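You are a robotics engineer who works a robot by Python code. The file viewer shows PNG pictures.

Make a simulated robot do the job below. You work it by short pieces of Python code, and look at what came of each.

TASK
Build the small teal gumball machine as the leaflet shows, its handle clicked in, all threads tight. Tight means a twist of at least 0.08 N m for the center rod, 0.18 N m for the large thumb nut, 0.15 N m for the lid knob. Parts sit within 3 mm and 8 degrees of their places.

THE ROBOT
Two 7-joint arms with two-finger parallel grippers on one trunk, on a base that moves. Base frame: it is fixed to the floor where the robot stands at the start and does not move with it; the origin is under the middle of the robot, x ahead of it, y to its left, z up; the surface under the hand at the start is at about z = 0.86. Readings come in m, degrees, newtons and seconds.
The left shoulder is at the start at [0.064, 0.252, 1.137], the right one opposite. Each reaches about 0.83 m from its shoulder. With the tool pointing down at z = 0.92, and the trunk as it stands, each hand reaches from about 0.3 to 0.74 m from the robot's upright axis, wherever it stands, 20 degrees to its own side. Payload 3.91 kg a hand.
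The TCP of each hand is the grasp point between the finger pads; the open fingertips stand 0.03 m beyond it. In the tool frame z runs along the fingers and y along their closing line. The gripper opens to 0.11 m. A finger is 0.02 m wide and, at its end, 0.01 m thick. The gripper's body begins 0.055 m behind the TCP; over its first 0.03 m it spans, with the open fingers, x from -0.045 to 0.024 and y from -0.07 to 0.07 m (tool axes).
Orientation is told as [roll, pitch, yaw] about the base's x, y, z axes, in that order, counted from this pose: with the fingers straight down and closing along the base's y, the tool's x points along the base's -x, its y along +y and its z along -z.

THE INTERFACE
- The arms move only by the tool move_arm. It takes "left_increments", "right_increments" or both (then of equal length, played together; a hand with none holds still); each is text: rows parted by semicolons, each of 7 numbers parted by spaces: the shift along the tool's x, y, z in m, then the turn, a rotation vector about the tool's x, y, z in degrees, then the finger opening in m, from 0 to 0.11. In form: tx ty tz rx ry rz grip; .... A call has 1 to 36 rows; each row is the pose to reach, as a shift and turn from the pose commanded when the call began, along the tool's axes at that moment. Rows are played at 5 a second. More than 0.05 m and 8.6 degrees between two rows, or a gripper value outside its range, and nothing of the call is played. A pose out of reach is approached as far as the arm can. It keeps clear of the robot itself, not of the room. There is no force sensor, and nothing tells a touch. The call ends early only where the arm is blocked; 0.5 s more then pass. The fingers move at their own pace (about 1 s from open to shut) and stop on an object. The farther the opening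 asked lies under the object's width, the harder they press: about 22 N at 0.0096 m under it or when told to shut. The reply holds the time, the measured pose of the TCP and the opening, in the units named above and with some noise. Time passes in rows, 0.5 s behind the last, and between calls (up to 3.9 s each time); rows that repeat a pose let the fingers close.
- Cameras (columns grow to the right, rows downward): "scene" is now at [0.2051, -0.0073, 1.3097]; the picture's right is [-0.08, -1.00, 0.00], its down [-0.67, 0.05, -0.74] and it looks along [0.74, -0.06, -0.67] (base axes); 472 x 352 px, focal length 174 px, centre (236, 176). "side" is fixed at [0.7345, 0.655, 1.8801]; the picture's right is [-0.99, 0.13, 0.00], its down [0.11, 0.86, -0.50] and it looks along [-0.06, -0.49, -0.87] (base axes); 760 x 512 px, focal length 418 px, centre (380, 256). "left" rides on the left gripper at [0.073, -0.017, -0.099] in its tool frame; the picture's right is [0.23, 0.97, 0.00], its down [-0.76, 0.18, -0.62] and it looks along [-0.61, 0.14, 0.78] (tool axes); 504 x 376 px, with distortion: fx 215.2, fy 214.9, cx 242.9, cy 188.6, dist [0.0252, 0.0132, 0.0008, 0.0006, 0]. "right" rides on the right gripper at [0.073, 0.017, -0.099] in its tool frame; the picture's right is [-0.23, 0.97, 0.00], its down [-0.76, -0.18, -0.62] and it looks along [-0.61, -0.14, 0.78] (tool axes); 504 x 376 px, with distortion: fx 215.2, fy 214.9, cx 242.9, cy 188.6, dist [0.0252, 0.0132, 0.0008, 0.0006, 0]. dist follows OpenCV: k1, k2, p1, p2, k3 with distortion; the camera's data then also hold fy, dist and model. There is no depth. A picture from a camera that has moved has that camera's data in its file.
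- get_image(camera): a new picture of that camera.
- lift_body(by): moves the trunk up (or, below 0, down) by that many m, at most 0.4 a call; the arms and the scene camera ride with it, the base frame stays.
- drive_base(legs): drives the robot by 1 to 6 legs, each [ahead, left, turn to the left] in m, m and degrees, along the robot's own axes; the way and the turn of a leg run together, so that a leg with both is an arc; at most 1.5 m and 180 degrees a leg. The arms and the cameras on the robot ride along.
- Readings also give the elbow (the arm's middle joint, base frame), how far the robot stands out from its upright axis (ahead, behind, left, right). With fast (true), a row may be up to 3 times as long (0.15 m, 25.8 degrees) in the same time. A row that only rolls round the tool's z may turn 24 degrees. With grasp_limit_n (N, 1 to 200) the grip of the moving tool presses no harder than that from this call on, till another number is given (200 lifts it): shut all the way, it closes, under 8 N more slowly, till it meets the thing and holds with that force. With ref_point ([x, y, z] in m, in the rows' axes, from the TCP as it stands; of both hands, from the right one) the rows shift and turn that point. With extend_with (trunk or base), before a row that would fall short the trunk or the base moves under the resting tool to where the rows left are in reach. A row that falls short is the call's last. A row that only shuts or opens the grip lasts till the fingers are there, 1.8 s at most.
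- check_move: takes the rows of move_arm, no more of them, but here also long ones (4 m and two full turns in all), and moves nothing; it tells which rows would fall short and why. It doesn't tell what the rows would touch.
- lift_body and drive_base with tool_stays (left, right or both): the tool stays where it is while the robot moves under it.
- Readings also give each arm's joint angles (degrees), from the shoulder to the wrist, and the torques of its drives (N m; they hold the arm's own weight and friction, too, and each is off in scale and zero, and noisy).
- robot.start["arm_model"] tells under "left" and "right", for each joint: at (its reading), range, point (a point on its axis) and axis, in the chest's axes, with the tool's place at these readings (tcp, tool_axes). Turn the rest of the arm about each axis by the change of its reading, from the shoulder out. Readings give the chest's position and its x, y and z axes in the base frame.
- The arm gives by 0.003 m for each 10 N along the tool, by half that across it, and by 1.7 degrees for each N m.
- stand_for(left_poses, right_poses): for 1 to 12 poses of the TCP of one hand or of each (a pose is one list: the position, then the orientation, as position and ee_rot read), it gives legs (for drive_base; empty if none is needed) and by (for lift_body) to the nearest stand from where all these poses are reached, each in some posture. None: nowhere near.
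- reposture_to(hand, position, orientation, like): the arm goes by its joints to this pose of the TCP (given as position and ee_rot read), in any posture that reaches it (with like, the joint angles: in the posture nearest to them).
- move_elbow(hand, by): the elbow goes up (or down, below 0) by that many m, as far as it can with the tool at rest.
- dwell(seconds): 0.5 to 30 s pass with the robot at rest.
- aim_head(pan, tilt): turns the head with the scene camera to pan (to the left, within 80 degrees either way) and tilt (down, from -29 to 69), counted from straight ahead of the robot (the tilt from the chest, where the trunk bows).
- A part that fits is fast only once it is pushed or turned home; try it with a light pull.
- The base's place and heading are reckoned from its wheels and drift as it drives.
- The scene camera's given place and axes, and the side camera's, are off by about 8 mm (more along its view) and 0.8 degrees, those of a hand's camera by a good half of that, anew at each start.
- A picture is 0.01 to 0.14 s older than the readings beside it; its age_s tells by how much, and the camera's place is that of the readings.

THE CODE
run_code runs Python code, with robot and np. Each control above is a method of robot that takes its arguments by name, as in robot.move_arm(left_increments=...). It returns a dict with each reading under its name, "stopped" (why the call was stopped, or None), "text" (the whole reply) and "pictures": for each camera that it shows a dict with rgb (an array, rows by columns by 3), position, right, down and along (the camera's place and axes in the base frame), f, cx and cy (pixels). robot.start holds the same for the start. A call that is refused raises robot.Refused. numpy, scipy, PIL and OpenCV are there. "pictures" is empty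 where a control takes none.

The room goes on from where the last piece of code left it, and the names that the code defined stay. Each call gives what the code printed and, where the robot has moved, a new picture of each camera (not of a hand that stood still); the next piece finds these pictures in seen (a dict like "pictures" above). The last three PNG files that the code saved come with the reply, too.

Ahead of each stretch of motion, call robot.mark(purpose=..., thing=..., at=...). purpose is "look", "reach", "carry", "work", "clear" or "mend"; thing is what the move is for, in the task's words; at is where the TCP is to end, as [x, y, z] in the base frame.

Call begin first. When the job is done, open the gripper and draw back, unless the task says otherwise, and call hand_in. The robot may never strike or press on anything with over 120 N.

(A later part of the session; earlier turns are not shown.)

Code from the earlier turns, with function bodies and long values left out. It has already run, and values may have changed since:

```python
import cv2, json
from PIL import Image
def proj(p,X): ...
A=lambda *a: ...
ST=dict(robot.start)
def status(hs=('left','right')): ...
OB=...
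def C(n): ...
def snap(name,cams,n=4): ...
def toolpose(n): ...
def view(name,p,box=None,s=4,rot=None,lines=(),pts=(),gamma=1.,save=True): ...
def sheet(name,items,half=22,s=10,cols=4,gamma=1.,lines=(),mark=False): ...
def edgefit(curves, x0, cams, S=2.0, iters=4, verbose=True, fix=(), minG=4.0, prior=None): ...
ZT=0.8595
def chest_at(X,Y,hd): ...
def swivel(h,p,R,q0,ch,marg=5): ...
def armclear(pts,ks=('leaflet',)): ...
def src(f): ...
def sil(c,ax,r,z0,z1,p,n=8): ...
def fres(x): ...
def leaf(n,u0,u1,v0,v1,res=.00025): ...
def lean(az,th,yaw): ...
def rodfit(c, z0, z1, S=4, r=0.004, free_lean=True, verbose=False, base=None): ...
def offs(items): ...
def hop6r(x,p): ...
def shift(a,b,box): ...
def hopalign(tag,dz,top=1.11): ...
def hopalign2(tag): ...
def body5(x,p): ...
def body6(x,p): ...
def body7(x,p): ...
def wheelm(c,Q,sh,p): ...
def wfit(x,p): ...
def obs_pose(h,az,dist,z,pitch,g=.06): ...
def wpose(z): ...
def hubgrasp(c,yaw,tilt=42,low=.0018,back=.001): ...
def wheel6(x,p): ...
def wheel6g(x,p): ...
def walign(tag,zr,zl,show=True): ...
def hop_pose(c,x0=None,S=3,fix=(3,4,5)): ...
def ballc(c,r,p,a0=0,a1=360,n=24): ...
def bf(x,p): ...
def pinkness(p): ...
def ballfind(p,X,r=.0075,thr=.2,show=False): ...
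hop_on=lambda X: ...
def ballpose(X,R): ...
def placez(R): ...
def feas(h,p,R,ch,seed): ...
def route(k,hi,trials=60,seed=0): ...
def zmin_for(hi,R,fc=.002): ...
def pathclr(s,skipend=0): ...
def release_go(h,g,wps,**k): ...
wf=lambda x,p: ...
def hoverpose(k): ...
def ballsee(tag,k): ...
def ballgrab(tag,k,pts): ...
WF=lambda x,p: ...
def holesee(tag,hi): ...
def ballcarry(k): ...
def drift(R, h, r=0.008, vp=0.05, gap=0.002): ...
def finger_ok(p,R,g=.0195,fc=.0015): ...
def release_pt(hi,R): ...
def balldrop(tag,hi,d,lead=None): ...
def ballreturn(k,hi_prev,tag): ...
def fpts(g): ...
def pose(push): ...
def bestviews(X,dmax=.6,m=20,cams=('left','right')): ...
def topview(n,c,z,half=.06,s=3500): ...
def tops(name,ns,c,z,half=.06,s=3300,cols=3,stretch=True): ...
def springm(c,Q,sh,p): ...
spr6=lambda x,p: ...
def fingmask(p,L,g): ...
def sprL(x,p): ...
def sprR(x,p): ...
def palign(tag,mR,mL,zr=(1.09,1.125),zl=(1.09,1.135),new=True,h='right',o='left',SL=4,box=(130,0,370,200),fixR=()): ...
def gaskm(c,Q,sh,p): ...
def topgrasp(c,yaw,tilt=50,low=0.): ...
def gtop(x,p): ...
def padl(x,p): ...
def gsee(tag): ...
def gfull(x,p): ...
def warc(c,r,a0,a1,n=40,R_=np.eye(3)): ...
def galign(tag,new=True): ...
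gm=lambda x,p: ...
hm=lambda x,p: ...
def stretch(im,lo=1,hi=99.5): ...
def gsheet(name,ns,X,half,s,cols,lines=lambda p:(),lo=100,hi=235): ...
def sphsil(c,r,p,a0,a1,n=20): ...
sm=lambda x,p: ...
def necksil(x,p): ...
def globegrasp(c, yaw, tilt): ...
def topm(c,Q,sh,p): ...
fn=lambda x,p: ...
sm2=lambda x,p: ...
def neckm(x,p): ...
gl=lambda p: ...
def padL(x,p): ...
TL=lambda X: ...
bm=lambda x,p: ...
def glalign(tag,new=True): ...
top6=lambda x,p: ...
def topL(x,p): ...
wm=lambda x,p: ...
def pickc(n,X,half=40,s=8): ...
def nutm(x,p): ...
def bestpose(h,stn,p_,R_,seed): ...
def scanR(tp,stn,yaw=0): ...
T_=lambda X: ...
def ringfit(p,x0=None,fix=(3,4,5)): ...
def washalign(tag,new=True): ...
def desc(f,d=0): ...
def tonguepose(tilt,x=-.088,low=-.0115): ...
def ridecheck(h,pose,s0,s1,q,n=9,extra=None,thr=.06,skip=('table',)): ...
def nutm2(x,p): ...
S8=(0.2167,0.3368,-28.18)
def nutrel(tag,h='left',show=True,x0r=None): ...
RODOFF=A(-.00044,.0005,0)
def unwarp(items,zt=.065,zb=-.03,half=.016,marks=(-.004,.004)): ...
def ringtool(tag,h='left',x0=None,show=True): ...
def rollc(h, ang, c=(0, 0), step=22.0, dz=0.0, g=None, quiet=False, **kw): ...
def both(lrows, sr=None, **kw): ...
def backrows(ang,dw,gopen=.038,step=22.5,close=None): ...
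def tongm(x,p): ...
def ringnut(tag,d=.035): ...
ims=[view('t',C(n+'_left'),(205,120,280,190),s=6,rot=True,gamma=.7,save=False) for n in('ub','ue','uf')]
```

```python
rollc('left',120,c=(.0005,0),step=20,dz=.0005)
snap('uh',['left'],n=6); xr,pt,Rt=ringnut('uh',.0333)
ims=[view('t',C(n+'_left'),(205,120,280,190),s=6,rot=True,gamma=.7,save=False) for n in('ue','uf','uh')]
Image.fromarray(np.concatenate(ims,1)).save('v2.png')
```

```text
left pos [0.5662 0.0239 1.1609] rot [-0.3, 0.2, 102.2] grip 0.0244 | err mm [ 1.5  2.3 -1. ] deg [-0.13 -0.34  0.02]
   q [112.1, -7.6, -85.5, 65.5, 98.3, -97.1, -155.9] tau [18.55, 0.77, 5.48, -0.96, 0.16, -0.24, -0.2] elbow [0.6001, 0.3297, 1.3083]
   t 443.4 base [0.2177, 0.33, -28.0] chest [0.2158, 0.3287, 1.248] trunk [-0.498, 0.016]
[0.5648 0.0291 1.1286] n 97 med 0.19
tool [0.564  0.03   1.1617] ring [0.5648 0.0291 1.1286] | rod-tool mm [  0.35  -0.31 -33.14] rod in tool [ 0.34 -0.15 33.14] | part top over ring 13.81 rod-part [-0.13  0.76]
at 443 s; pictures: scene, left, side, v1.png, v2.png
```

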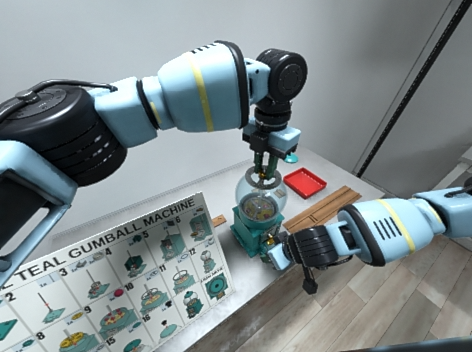

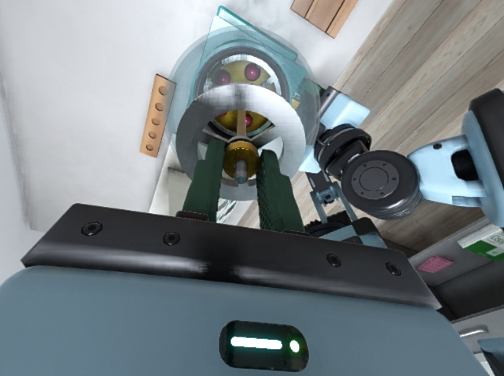

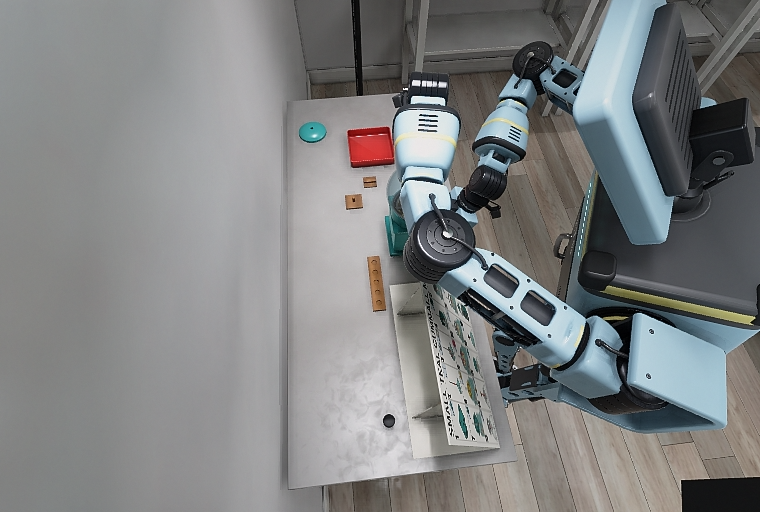

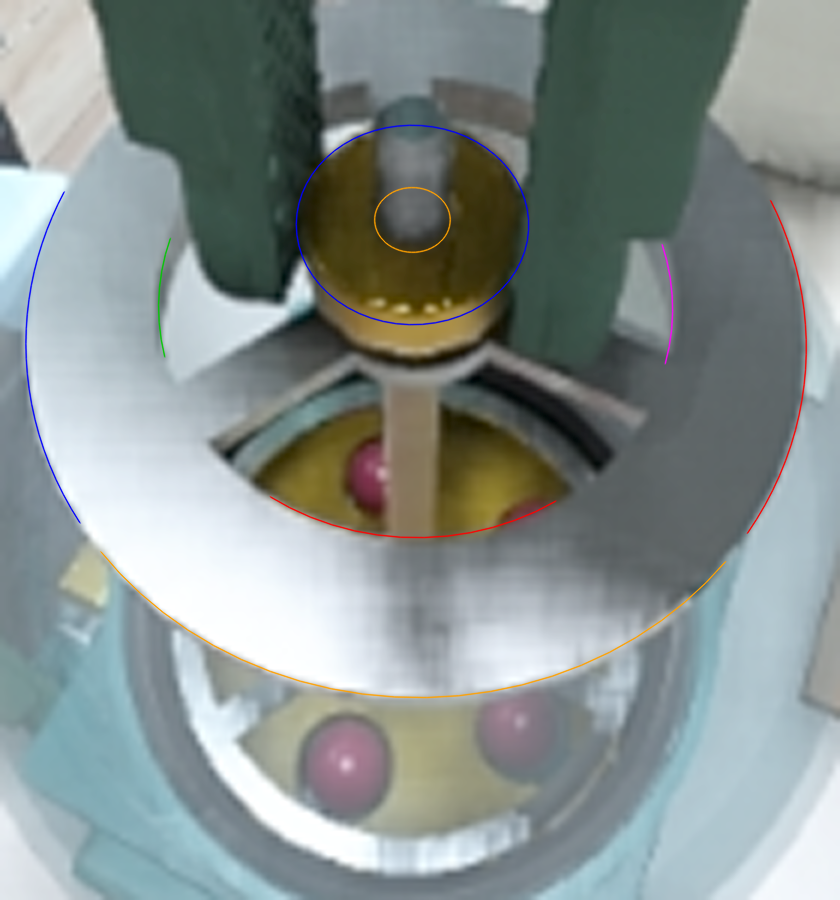

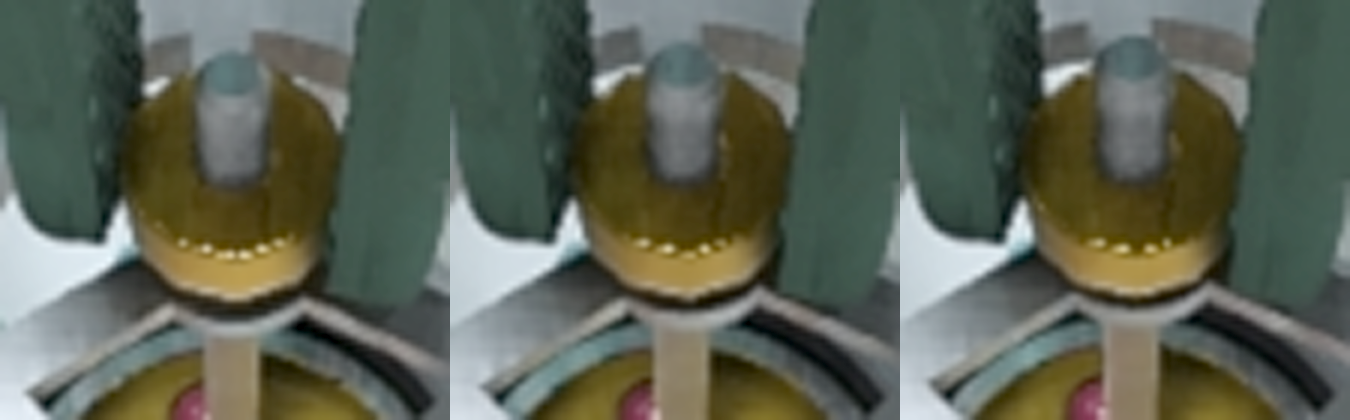

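```python
both(backrows(-330,(0,0,.0005),gopen=.036,close=.012))
snap('ui',['left'],n=6); xr,pt,Rt=ringnut('ui',.0335)
rollc('left',165,c=(.0004,0),step=18,dz=.0006)
snap('uj',['left'],n=6); xr,pt,Rt=ringnut('uj',.033)
ims=[view('t',C(n+'_left'),(205,120,280,190),s=6,rot=True,gamma=.7,save=False) for n in('uh','ui','uj')]
Image.fromarray(np.concatenate(ims,1)).save('v2.png')
```

```text
left pos [0.5662 0.0236 1.161 ] rot [-0.2, -0.1, 72.5] grip 0.0247 | err mm [ 1.5  2.  -1.4] deg [ 0.03 -0.22  0.32]
   q [129.2, -10.3, -111.3, 65.3, 126.2, -80.4, 167.3] tau [19.06, 3.1, 5.19, -4.0, 0.47, -0.31, -0.23] elbow [0.5672, 0.3295, 1.3864]
   t 447.8 base [0.2177, 0.33, -28.0] chest [0.2162, 0.3285, 1.2478] trunk [-0.498, 0.016]
[0.5646 0.0287 1.1288] n 95 med 0.14
tool [0.564  0.0293 1.162 ] ring [0.5646 0.0287 1.1288] | rod-tool mm [  0.17  -0.09 -33.25] rod in tool [ 0.13 -0.1  33.25] | part top over ring 13.92 rod-part [0.28 0.99]
left pos [0.5664 0.0232 1.1612] rot [0.2, 0.0, -92.6] grip 0.0247 | err mm [ 1.8  2.4 -0.6] deg [-0.01 -0.2   0.22]
   q [118.0, -7.9, -95.1, 64.9, 108.2, -90.6, 7.5] tau [19.44, 1.03, 6.28, -1.21, 0.42, -0.01, -0.42] elbow [0.5917, 0.329, 1.3378]
   t 450.4 base [0.2177, 0.33, -28.0] chest [0.2157, 0.3298, 1.2494] trunk [-0.498, 0.016]
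[0.5641 0.0273 1.127 ] n 95 med 0.16
tool [0.5636 0.0274 1.1601] ring [0.5641 0.0273 1.127 ] | rod-tool mm [  0.07   0.45 -33.07] rod in tool [ 0.49 -0.07 33.07] | part top over ring 13.73 rod-part [ 0.12 -0.66]
at 450 s; pictures: scene, left, side, v1.png, v2.png
```

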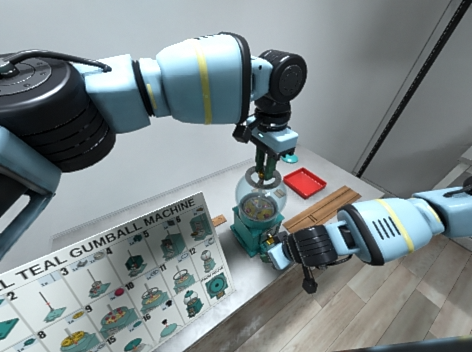

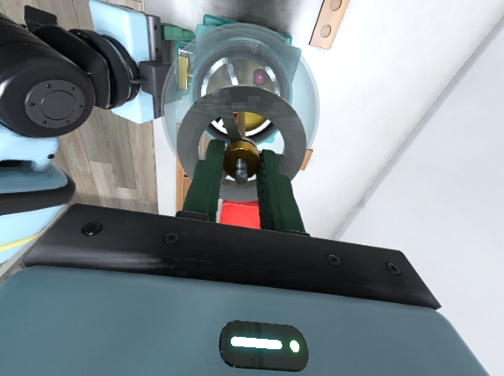

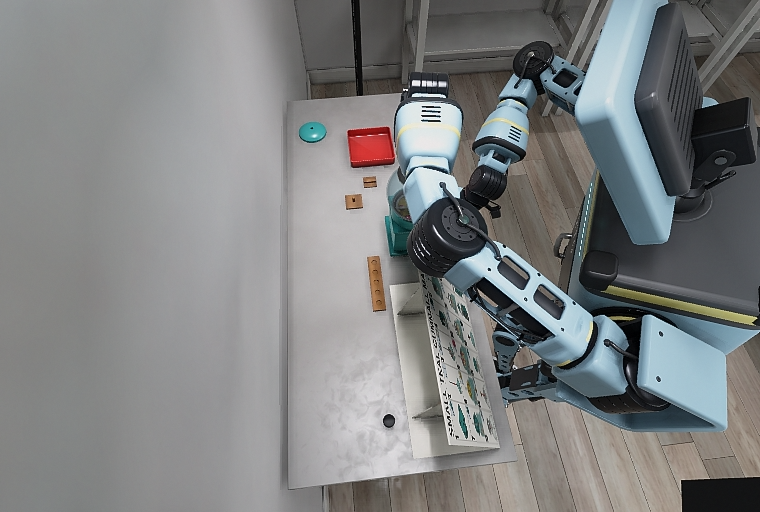

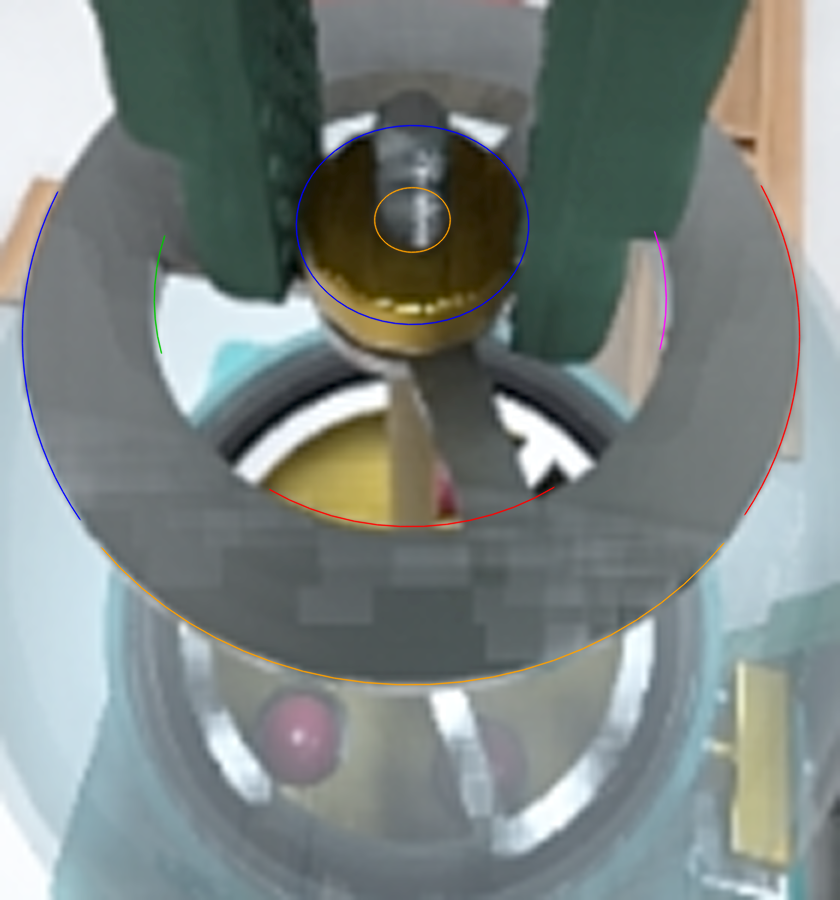

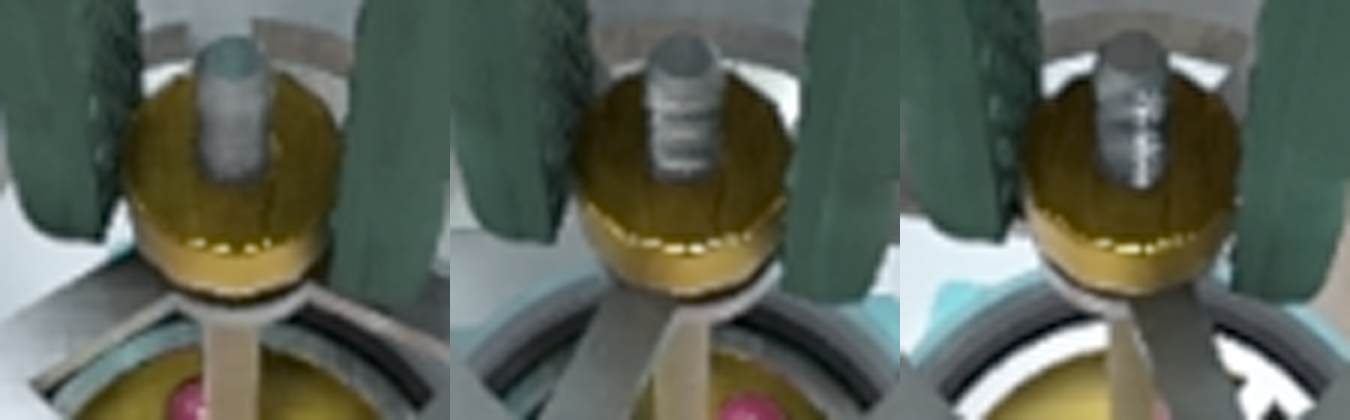

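```python
rollc('left',24,c=(.0004,0),step=8)
print('right tau',ST['right_joint torques'],ST['right_ee_pos'] if 'right_ee_pos' in ST else '')
snap('uk',['left','right'],n=6); xr,pt,Rt=ringnut('uk',.033)
ims=[view('t',C(n+'_left'),(205,120,280,190),s=6,rot=True,gamma=.7,save=False) for n in('ui','uj','uk')]
Image.fromarray(np.concatenate(ims,1)).save('v2.png')
```

```text
left pos [0.5662 0.0227 1.1613] rot [0.2, 0.1, -116.5] grip 0.0249 | err mm [ 1.8  1.8 -0.5] deg [-0.   -0.22  0.32]
   q [116.3, -7.9, -92.4, 64.8, 105.4, -92.5, -15.9] tau [19.41, -0.03, 6.41, -0.71, 0.5, -0.02, -0.36] elbow [0.5893, 0.3257, 1.3279]
   t 451.6 base [0.2177, 0.33, -28.0] chest [0.2157, 0.3297, 1.2493] trunk [-0.498, 0.016]
right tau [12.54, 1.71, 6.35, 1.07, -0.54, 0.53, -0.01] 
[0.5637 0.0278 1.1273] n 91 med 0.19
tool [0.563  0.0273 1.1604] ring [0.5637 0.0278 1.1273] | rod-tool mm [  0.26   0.97 -33.05] rod in tool [ 0.94 -0.28 33.05] | part top over ring 13.72 rod-part [-0.14 -0.11]
at 452 s; pictures: scene, left, side, v1.png, v2.png
```

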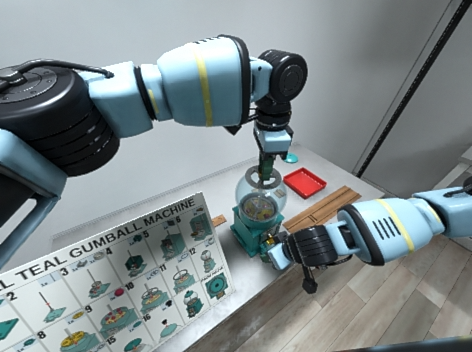

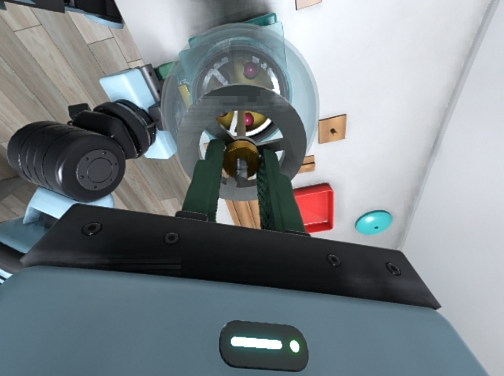

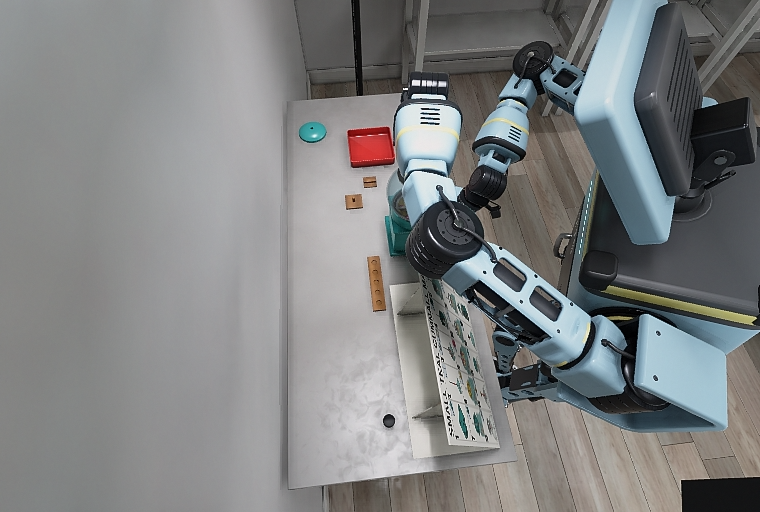

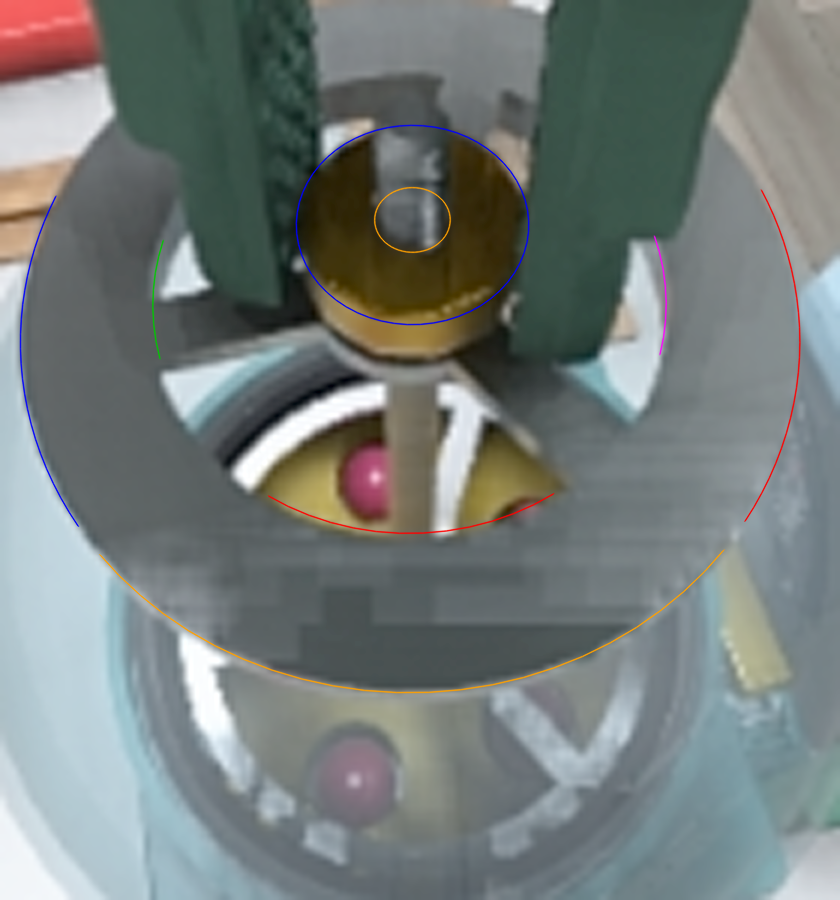

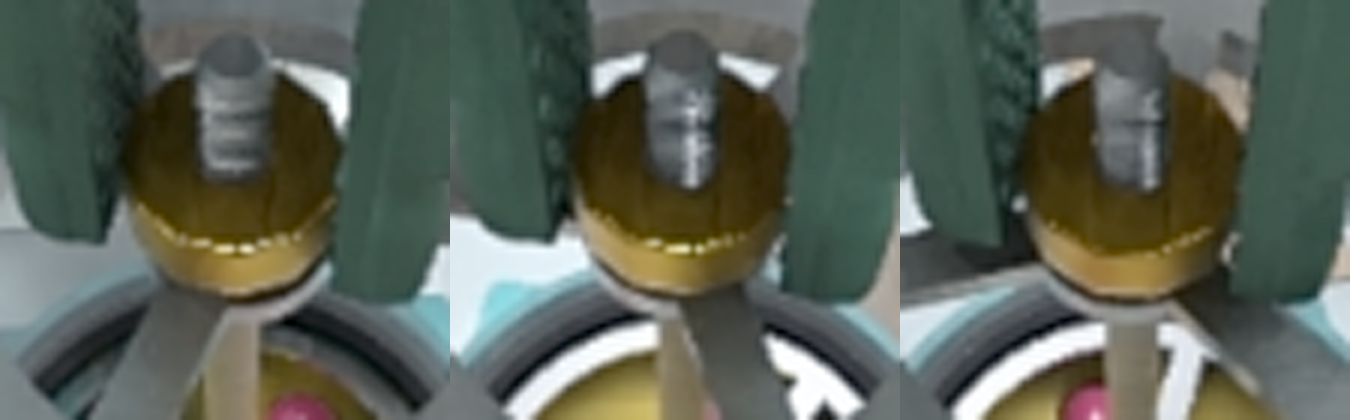

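```python
def nuttop(n,zt,half=.017,s=13000):
    c=C(n); pt,Rt=toolpose(n); N=int(2*half*s); g=np.linspace(-half,half,N)
    P=pt+(g[:,None,None]*Rt[:,0]+.0005*Rt[:,0])-g[None,:,None]*Rt[:,1]+zt*Rt[:,2]
    uv=proj(c,P.reshape(-1,3)).reshape(N,N,2).astype(np.float32)
    im=cv2.remap(c['rgb'].astype(np.float32),uv[...,0],uv[...,1],cv2.INTER_CUBIC); im=(np.clip(im/255,0,1)**.6*255).astype(np.uint8).copy()
    for k in range(12):
        a=np.radians(15+30*k); cv2.circle(im,(int(N/2+.0145*s*np.cos(a)),int(N/2+.0145*s*np.sin(a))),2,(255,0,0),-1)
    cv2.putText(im,n,(4,14),0,.5,(255,0,255),1); return im
ims=[nuttop(n+'_left',.0188) for n in('ug','uh','ui','uj','uk','ue')]
Image.fromarray(np.concatenate([np.concatenate(ims[:3],1),np.concatenate(ims[3:],1)],0)).save('v1.png')
```

```text
at 452 s; pictures: v1.png
```

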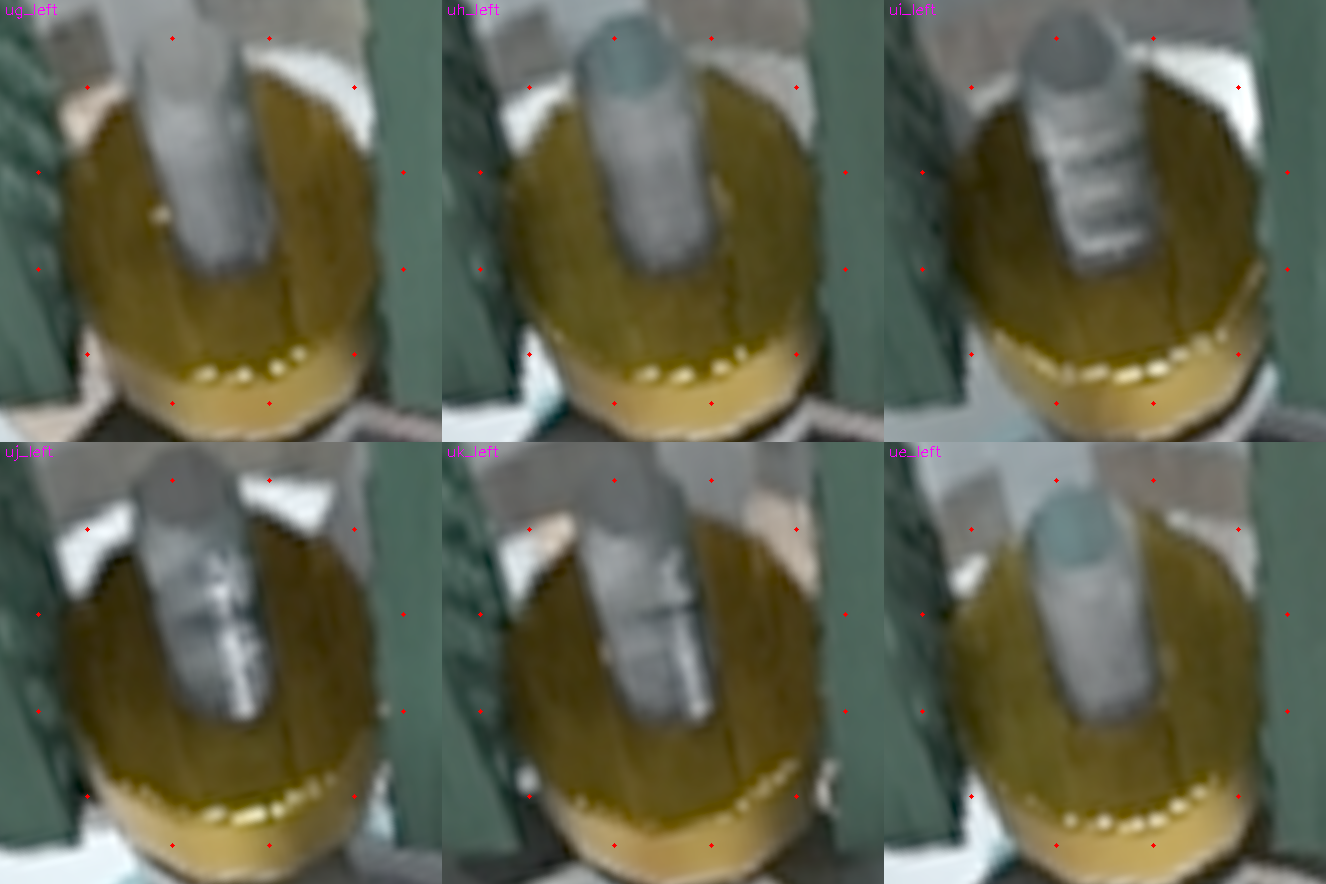

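```python
rollc('left',52,c=(.0005,0),step=9)
snap('ul',['left','right'],n=6); xr,pt,Rt=ringnut('ul',.033)
ims=[nuttop(n+'_left',.0188) for n in('uj','uk','ul')]
Image.fromarray(np.concatenate(ims,1)).save('v2.png')
a=view('t',C('ud_right'),(150,90,350,240),s=3,rot=True,gamma=.7,save=False); b=view('t',C('ul_right'),(150,90,350,240),s=3,rot=True,gamma=.7,save=False)
Image.fromarray(np.concatenate([a,b],1)).save('v3.png'); status(['right'])
```

```text
left pos [0.5664 0.0214 1.161 ] rot [-0.2, 0.2, -168.5] grip 0.0244 | err mm [ 2.2  0.2 -0.8] deg [ 0.24 -0.16  0.32]
   q [114.0, -8.0, -89.3, 64.7, 102.2, -94.7, -67.4] tau [19.53, 1.7, 6.12, -1.05, 0.07, -0.18, -0.33] elbow [0.5941, 0.3267, 1.3194]
   t 453.3 base [0.2177, 0.3301, -28.0] chest [0.2153, 0.3297, 1.2511] trunk [-0.498, 0.016]
[0.5636 0.0281 1.1285] n 92 med 0.19
tool [0.5618 0.0278 1.1615] ring [0.5636 0.0281 1.1285] | rod-tool mm [  1.35   0.72 -33.04] rod in tool [ 1.48 -0.31 33.04] | part top over ring 13.71 rod-part [0.31 0.25]
right pos [0.4683 0.0231 0.8967] rot [0.2, -25.0, -0.3] grip 0.0638 | err mm [0.6 0.9 1.1] deg [ 0.18 -0.    0.2 ]
   q [93.8, 44.6, -119.5, 128.1, -143.3, 57.7, -104.8] tau [12.57, 1.4, 6.22, 1.16, -0.49, 0.71, 0.01] elbow [0.2338, -0.211, 1.2005]
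   t 453.3 base [0.2177, 0.3301, -28.0] chest [0.2153, 0.3297, 1.2511] trunk [-0.498, 0.016]
at 453 s; pictures: scene, left, side, v1.png, v2.png, v3.png
```

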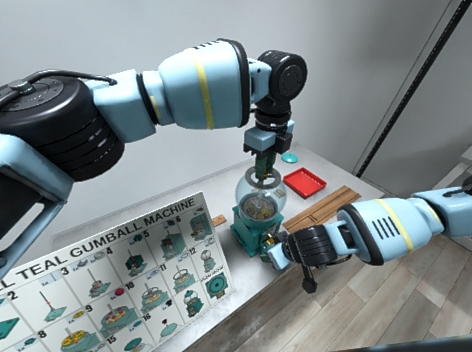

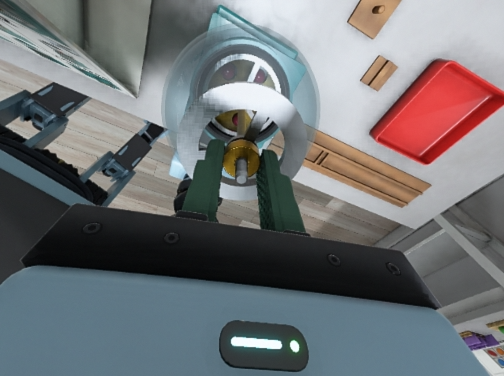

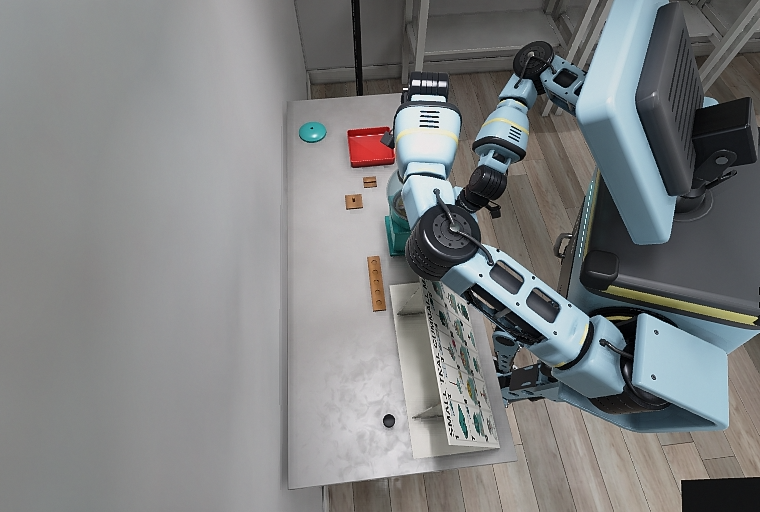

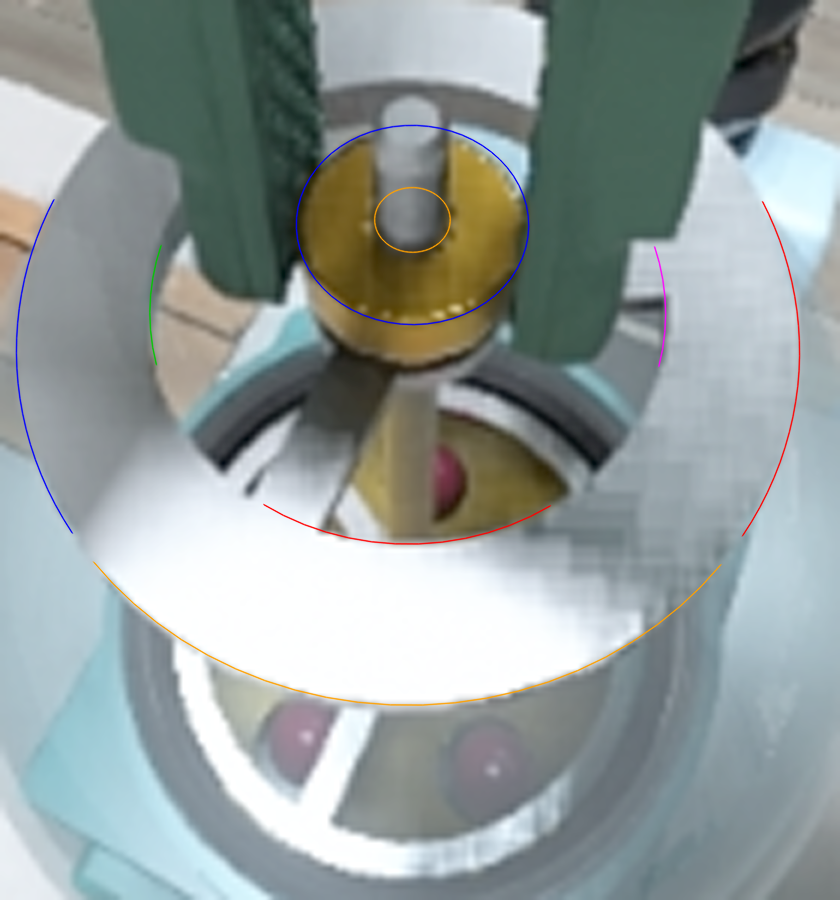

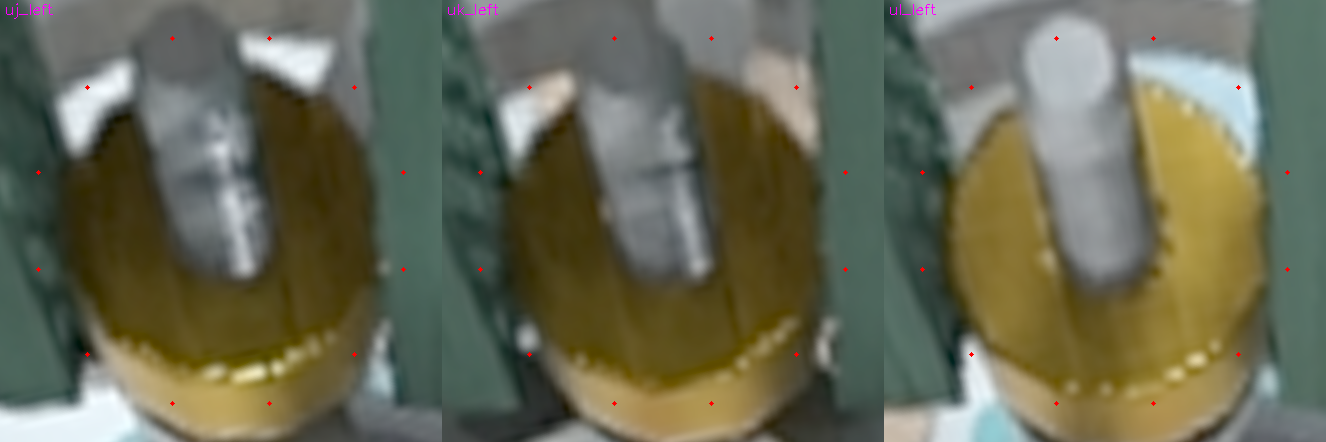

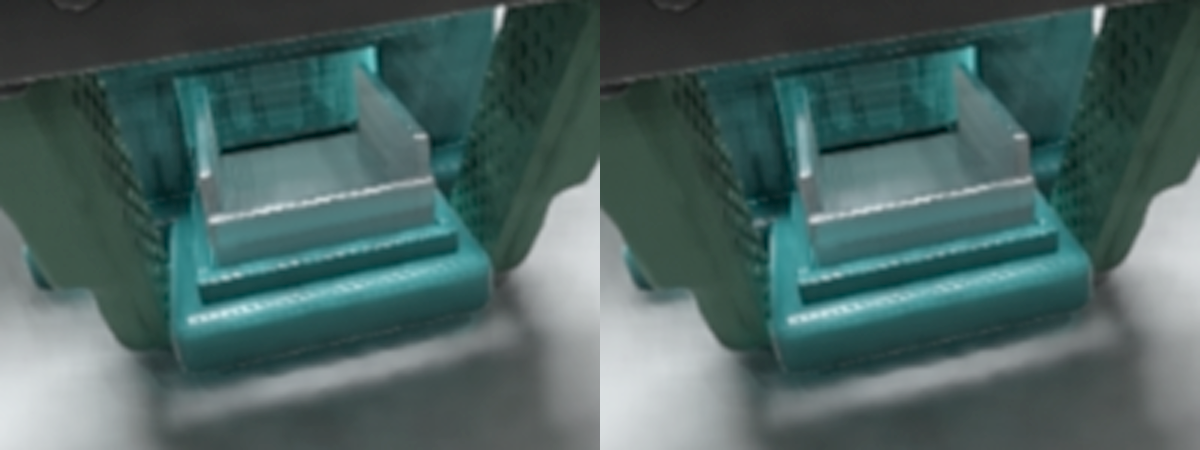

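```python
KN=A(.689,.5163,.875)
print(bestviews(KN,1.2) if True else '')
c=C('u1_left'); u=proj(c,KN); print(u,c['position'])
view('v1',c,(max(0,u[0]-45),u[1]-45,max(0,u[0]-45)+90,u[1]+45),s=9,rot=True,gamma=.55)
c=C('u4_side'); u=proj(c,KN); view('v2',c,(u[0]-60,u[1]-50,u[0]+120,u[1]+50),s=6,gamma=.7)
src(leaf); print(OB.keys())
```

```text
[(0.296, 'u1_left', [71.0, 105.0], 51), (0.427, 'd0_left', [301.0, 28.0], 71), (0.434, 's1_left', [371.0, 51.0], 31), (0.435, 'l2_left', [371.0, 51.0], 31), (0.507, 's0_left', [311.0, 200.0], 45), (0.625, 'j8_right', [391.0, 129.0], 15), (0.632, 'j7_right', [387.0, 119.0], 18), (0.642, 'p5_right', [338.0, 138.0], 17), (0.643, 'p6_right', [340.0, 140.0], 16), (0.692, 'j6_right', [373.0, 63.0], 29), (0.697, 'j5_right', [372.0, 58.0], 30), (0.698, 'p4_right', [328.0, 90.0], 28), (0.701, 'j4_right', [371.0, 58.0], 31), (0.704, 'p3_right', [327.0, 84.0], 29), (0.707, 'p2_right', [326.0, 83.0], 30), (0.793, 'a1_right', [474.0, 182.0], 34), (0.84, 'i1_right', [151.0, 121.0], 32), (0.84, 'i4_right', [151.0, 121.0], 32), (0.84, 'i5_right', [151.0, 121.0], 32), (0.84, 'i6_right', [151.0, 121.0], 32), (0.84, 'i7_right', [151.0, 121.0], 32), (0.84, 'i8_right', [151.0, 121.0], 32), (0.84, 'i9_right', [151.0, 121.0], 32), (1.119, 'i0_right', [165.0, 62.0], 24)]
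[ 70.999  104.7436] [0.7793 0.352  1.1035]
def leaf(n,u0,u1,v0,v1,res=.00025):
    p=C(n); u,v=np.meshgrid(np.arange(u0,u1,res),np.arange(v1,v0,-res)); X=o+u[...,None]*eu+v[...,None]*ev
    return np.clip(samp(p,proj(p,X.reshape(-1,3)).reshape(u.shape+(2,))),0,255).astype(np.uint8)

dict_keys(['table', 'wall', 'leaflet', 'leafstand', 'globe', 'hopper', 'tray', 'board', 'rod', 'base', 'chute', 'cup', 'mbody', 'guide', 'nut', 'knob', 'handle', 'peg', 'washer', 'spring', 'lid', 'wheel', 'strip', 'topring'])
at 453 s; pictures: v1.png, v2.png
```

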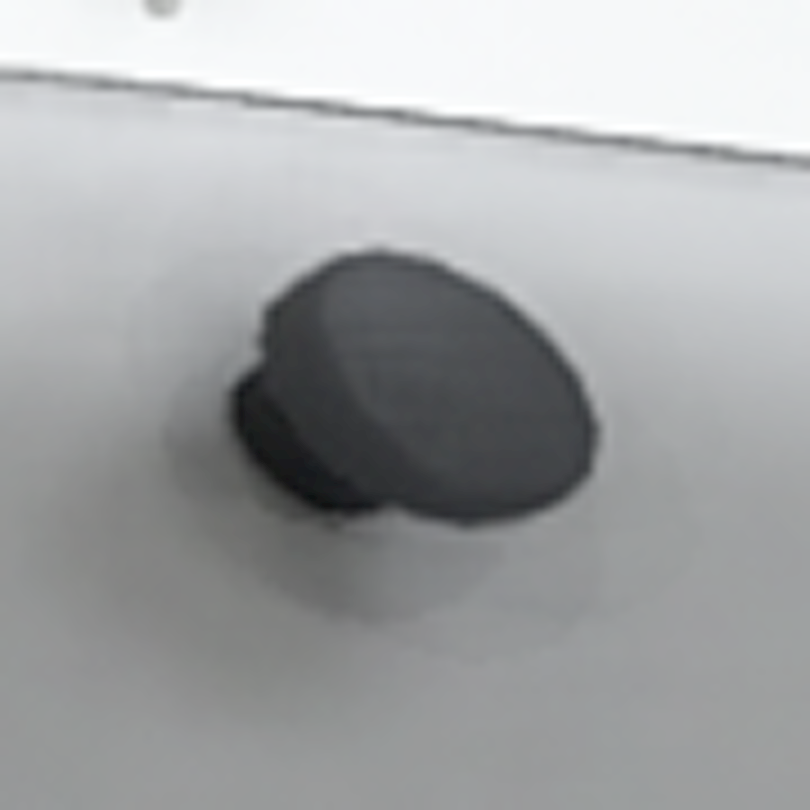

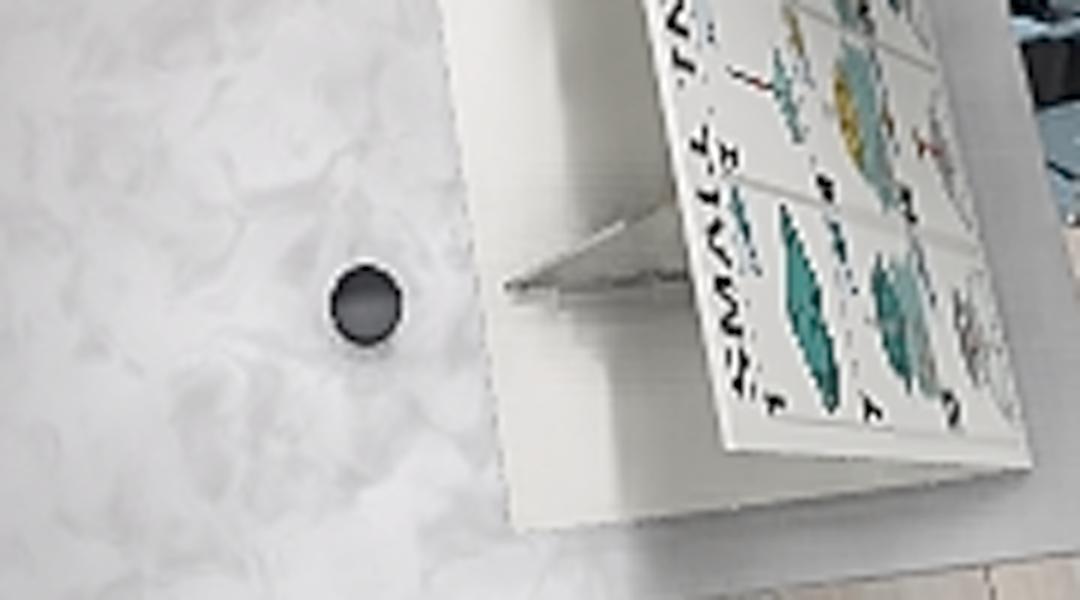

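```python
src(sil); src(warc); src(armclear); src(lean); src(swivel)
sheet('v1',[(n,KN) for n in('u1_left','d0_left','s1_left','s0_left','u4_side','j8_right')],half=24,s=9,cols=3,gamma=.55)
c=C('u2_left'); view('v2',c,(0,90,70,170),s=9,rot=True,gamma=.5)
```

```text
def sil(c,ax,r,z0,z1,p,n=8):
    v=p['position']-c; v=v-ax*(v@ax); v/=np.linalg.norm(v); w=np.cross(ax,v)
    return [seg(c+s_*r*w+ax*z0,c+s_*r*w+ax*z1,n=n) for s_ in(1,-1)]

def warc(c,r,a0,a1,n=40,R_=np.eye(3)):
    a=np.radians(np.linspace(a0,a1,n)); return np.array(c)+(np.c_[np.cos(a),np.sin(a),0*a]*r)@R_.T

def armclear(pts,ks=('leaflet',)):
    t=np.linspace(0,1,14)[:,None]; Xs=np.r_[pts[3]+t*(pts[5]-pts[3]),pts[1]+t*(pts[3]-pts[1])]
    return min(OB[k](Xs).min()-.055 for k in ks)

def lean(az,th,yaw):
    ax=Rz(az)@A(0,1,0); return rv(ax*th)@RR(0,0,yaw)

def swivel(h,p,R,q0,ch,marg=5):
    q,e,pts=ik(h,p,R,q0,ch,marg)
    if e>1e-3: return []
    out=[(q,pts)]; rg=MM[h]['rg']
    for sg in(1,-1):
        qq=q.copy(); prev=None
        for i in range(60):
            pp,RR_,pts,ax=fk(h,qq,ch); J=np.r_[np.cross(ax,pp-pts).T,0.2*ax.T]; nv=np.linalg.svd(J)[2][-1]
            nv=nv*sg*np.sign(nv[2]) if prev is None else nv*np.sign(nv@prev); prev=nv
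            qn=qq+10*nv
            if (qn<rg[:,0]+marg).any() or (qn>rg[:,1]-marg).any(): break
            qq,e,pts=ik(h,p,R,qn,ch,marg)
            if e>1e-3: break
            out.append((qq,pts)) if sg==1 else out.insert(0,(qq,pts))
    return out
at 453 s; pictures: v1.png, v2.png
```

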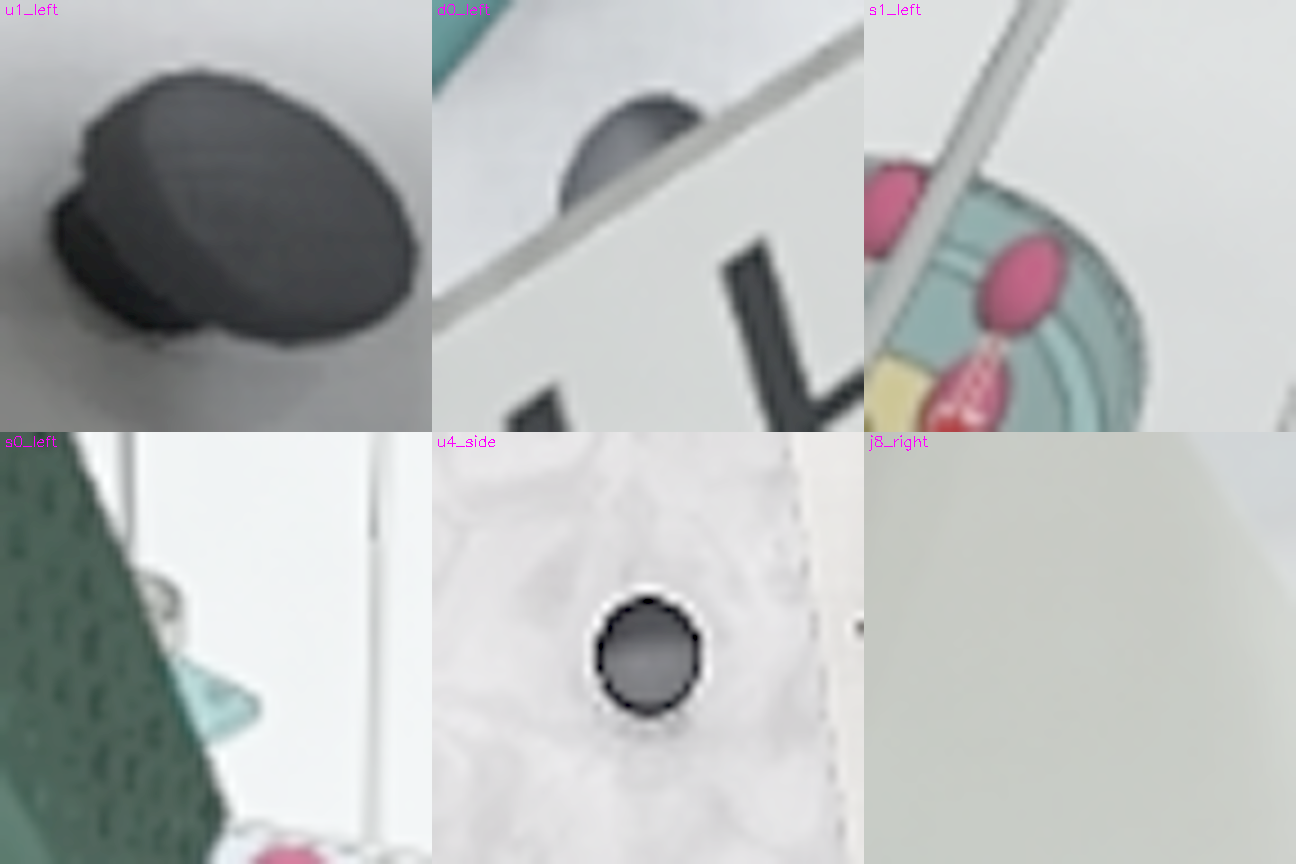

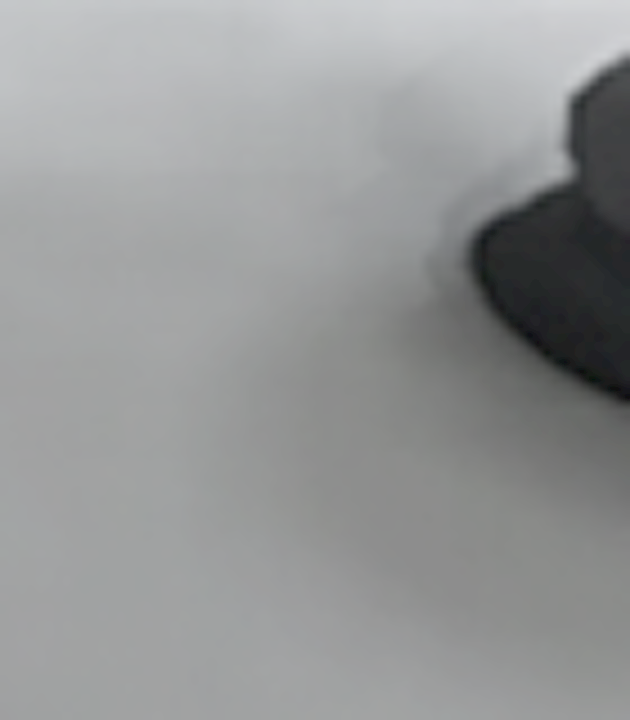

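```python
def knobm(x,p):
    cx,cy,Rh,zt,zb,rs=x[:6]; e=p['position']-A(cx,cy,0); b=np.degrees(np.arctan2(e[1],e[0]))
    if p['cam']=='side': return [warc(A(cx,cy,zt),Rh,b+100,b+260,20),warc(A(cx,cy,zb),Rh,b-80,b+80,20)]
    return [warc(A(cx,cy,zt),Rh,b+95,b+265,24),warc(A(cx,cy,zt),Rh,b-60,b+60,14),warc(A(cx,cy,zb),Rh,b+50,b+85,6),warc(A(cx,cy,zb),Rh,b-85,b-50,6),warc(A(cx,cy,zb),Rh,b-30,b+30,8),warc(A(cx,cy,ZT),rs,b-80,b+80,16)]+sil(A(cx,cy,0),A(0,0,1),Rh,zb+.001,zt-.001,p,n=5)
c=C('u1_left')
x0=A(.689,.5163,.015,.8815,.8725,.010)
xk=edgefit(knobm,x0,[c],S=3,fix=(2,)); xk=edgefit(knobm,xk,[c],S=1.3,fix=(2,)); print(xk)
xs=edgefit(knobm,xk,[C('u4_side')],S=2,fix=(3,4,5)); print(xs)
u=proj(c,KN); view('v1',c,(u[0]-35,u[1]-35,u[0]+35,u[1]+35),s=11,rot=True,gamma=.55,lines=knobm(xk,c))
KP=A(xk[0],xk[1],.898)
for stn in(S8,(0.215,0.415,-28.5)):
    for th in(0,3,6):
        for yw in(180,165,195):
            R_=lean(0,th,yw); p_=A(xk[0],xk[1],.877)-R_[:,2]*.02
            b=bestpose('left',stn,p_,R_,[96,46,-110,105,79,-67,-96])
            al=swivel('left',p_,R_,[96,46,-110,105,79,-67,-96],chest_at(*stn))
            print(stn[1],th,yw,np.round(R_[:,2],2),None if b is None else (round(b[0]*1e3),np.round(b[1]),np.round(b[2][3],2)),[(int(a[0][2]),round(armclear(a[1])*1e3)) for a in al[::3]])
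```

```text
[0.6895 0.5164 0.015  0.8819 0.8688 0.0086] n 52 med 0.2
[0.6895 0.5165 0.015  0.8819 0.869  0.0087] n 52 med 0.2
[0.6895 0.5165 0.015  0.8819 0.869  0.0087]
[0.69   0.5165 0.0133 0.8819 0.869  0.0087] n 40 med 0.06
[0.69   0.5165 0.0133 0.8819 0.869  0.0087]
0.3368 0 180 [ 0.  0. -1.] (5, array([ 115.,   71., -138.,  119.,   76.,  -58., -102.]), array([0.61, 0.76, 1.26])) [(-138, 5), (-116, -3), (-94, -8), (-72, -11), (-50, -13), (-28, -13), (-11, -15)]
0.3368 0 165 [ 0.  0. -1.] (5, array([ 116.,   71., -139.,  119.,   76.,  -57., -117.]), array([0.61, 0.76, 1.26])) [(-139, 5), (-117, -3), (-95, -8), (-72, -11), (-50, -13), (-29, -13), (-11, -15)]
0.3368 0 195 [ 0.  0. -1.] (5, array([ 115.,   71., -137.,  119.,   76.,  -58.,  -87.]), array([0.61, 0.76, 1.26])) [(-137, 5), (-115, -3), (-93, -8), (-71, -12), (-49, -13), (-27, -13), (-10, -16)]
0.3368 3 180 [-0.05  0.   -1.  ] (12, array([ 115.,   70., -138.,  117.,   81.,  -58., -106.]), array([0.61, 0.76, 1.26])) [(-137, 12), (-115, 4), (-93, -1), (-71, -5), (-49, -7), (-27, -7), (-10, -12)]
0.3368 3 165 [-0.05  0.   -1.  ] (12, array([ 116.,   70., -138.,  117.,   81.,  -58., -120.]), array([0.61, 0.76, 1.26])) [(-138, 12), (-116, 4), (-94, -1), (-72, -5), (-49, -7), (-28, -7), (-11, -11)]
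0.3368 3 195 [-0.05  0.   -1.  ] (11, array([ 114.,   71., -137.,  117.,   81.,  -59.,  -91.]), array([0.61, 0.76, 1.26])) [(-136, 11), (-114, 4), (-92, -1), (-70, -5), (-48, -7), (-27, -7), (-9, -12)]
0.3368 6 180 [-0.1   0.   -0.99] (19, array([ 114.,   70., -137.,  115.,   86.,  -59., -109.]), array([0.61, 0.75, 1.26])) [(-136, 19), (-114, 11), (-92, 6), (-70, 2), (-48, -1), (-27, -2), (-9, -7)]
0.3368 6 165 [-0.1   0.   -0.99] (19, array([ 115.,   69., -138.,  115.,   86.,  -59., -124.]), array([0.61, 0.75, 1.26])) [(-137, 19), (-115, 11), (-93, 6), (-71, 3), (-49, 0), (-27, -1), (-10, -6)]
0.3368 6 195 [-0.1   0.   -0.99] (18, array([ 114.,   70., -136.,  115.,   86.,  -59.,  -94.]), array([0.61, 0.75, 1.26])) [(-136, 18), (-113, 11), (-91, 6), (-69, 2), (-47, -1), (-26, -2), (-9, -7)]
0.415 0 180 [ 0.  0. -1.] (20, array([ 112.,   57., -135.,  116.,   79.,  -55.,  -92.]), array([0.65, 0.77, 1.27])) [(-135, 20), (-113, 14), (-92, 9), (-70, 6), (-48, 6), (-29, 4)]
0.415 0 165 [ 0.  0. -1.] (20, array([ 113.,   56., -136.,  116.,   79.,  -55., -106.]), array([0.65, 0.76, 1.27])) [(-136, 20), (-114, 14), (-92, 9), (-71, 6), (-49, 6), (-30, 4)]
0.415 0 195 [ 0.  0. -1.] (22, array([ 117.,   54., -141.,  116.,   81.,  -52.,  -76.]), array([0.66, 0.75, 1.28])) [(-141, 22), (-120, 15), (-98, 10), (-76, 7), (-54, 6), (-34, 5)]
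0.415 3 180 [-0.05  0.   -1.  ] (30, array([ 117.,   53., -141.,  114.,   87.,  -51.,  -96.]), array([0.66, 0.75, 1.28])) [(-141, 30), (-120, 22), (-98, 17), (-76, 13), (-54, 12), (-34, 11)]
0.415 3 165 [-0.05  0.   -1.  ] (27, array([ 112.,   56., -135.,  114.,   85.,  -55., -111.]), array([0.65, 0.76, 1.27])) [(-135, 27), (-113, 20), (-92, 15), (-70, 13), (-48, 12), (-29, 10)]
0.415 3 195 [-0.05  0.   -1.  ] (29, array([ 116.,   54., -140.,  114.,   86.,  -52.,  -81.]), array([0.66, 0.75, 1.28])) [(-140, 29), (-119, 22), (-97, 16), (-75, 13), (-54, 12), (-33, 11)]
0.415 6 180 [-0.1   0.   -0.99] (37, array([ 116.,   53., -140.,  111.,   92.,  -52., -100.]), array([0.66, 0.75, 1.28])) [(-140, 37), (-119, 29), (-97, 23), (-75, 20), (-54, 18), (-33, 17)]
0.415 6 165 [-0.1   0.   -0.99] (37, array([ 116.,   53., -141.,  111.,   92.,  -52., -115.]), array([0.66, 0.75, 1.28])) [(-141, 37), (-120, 29), (-98, 23), (-76, 20), (-54, 18), (-34, 17)]
0.415 6 195 [-0.1   0.   -0.99] (37, array([ 115.,   54., -140.,  111.,   92.,  -53.,  -85.]), array([0.66, 0.75, 1.28])) [(-139, 37), (-118, 29), (-96, 23), (-74, 20), (-53, 18), (-33, 17)]
at 453 s; pictures: v1.png
```

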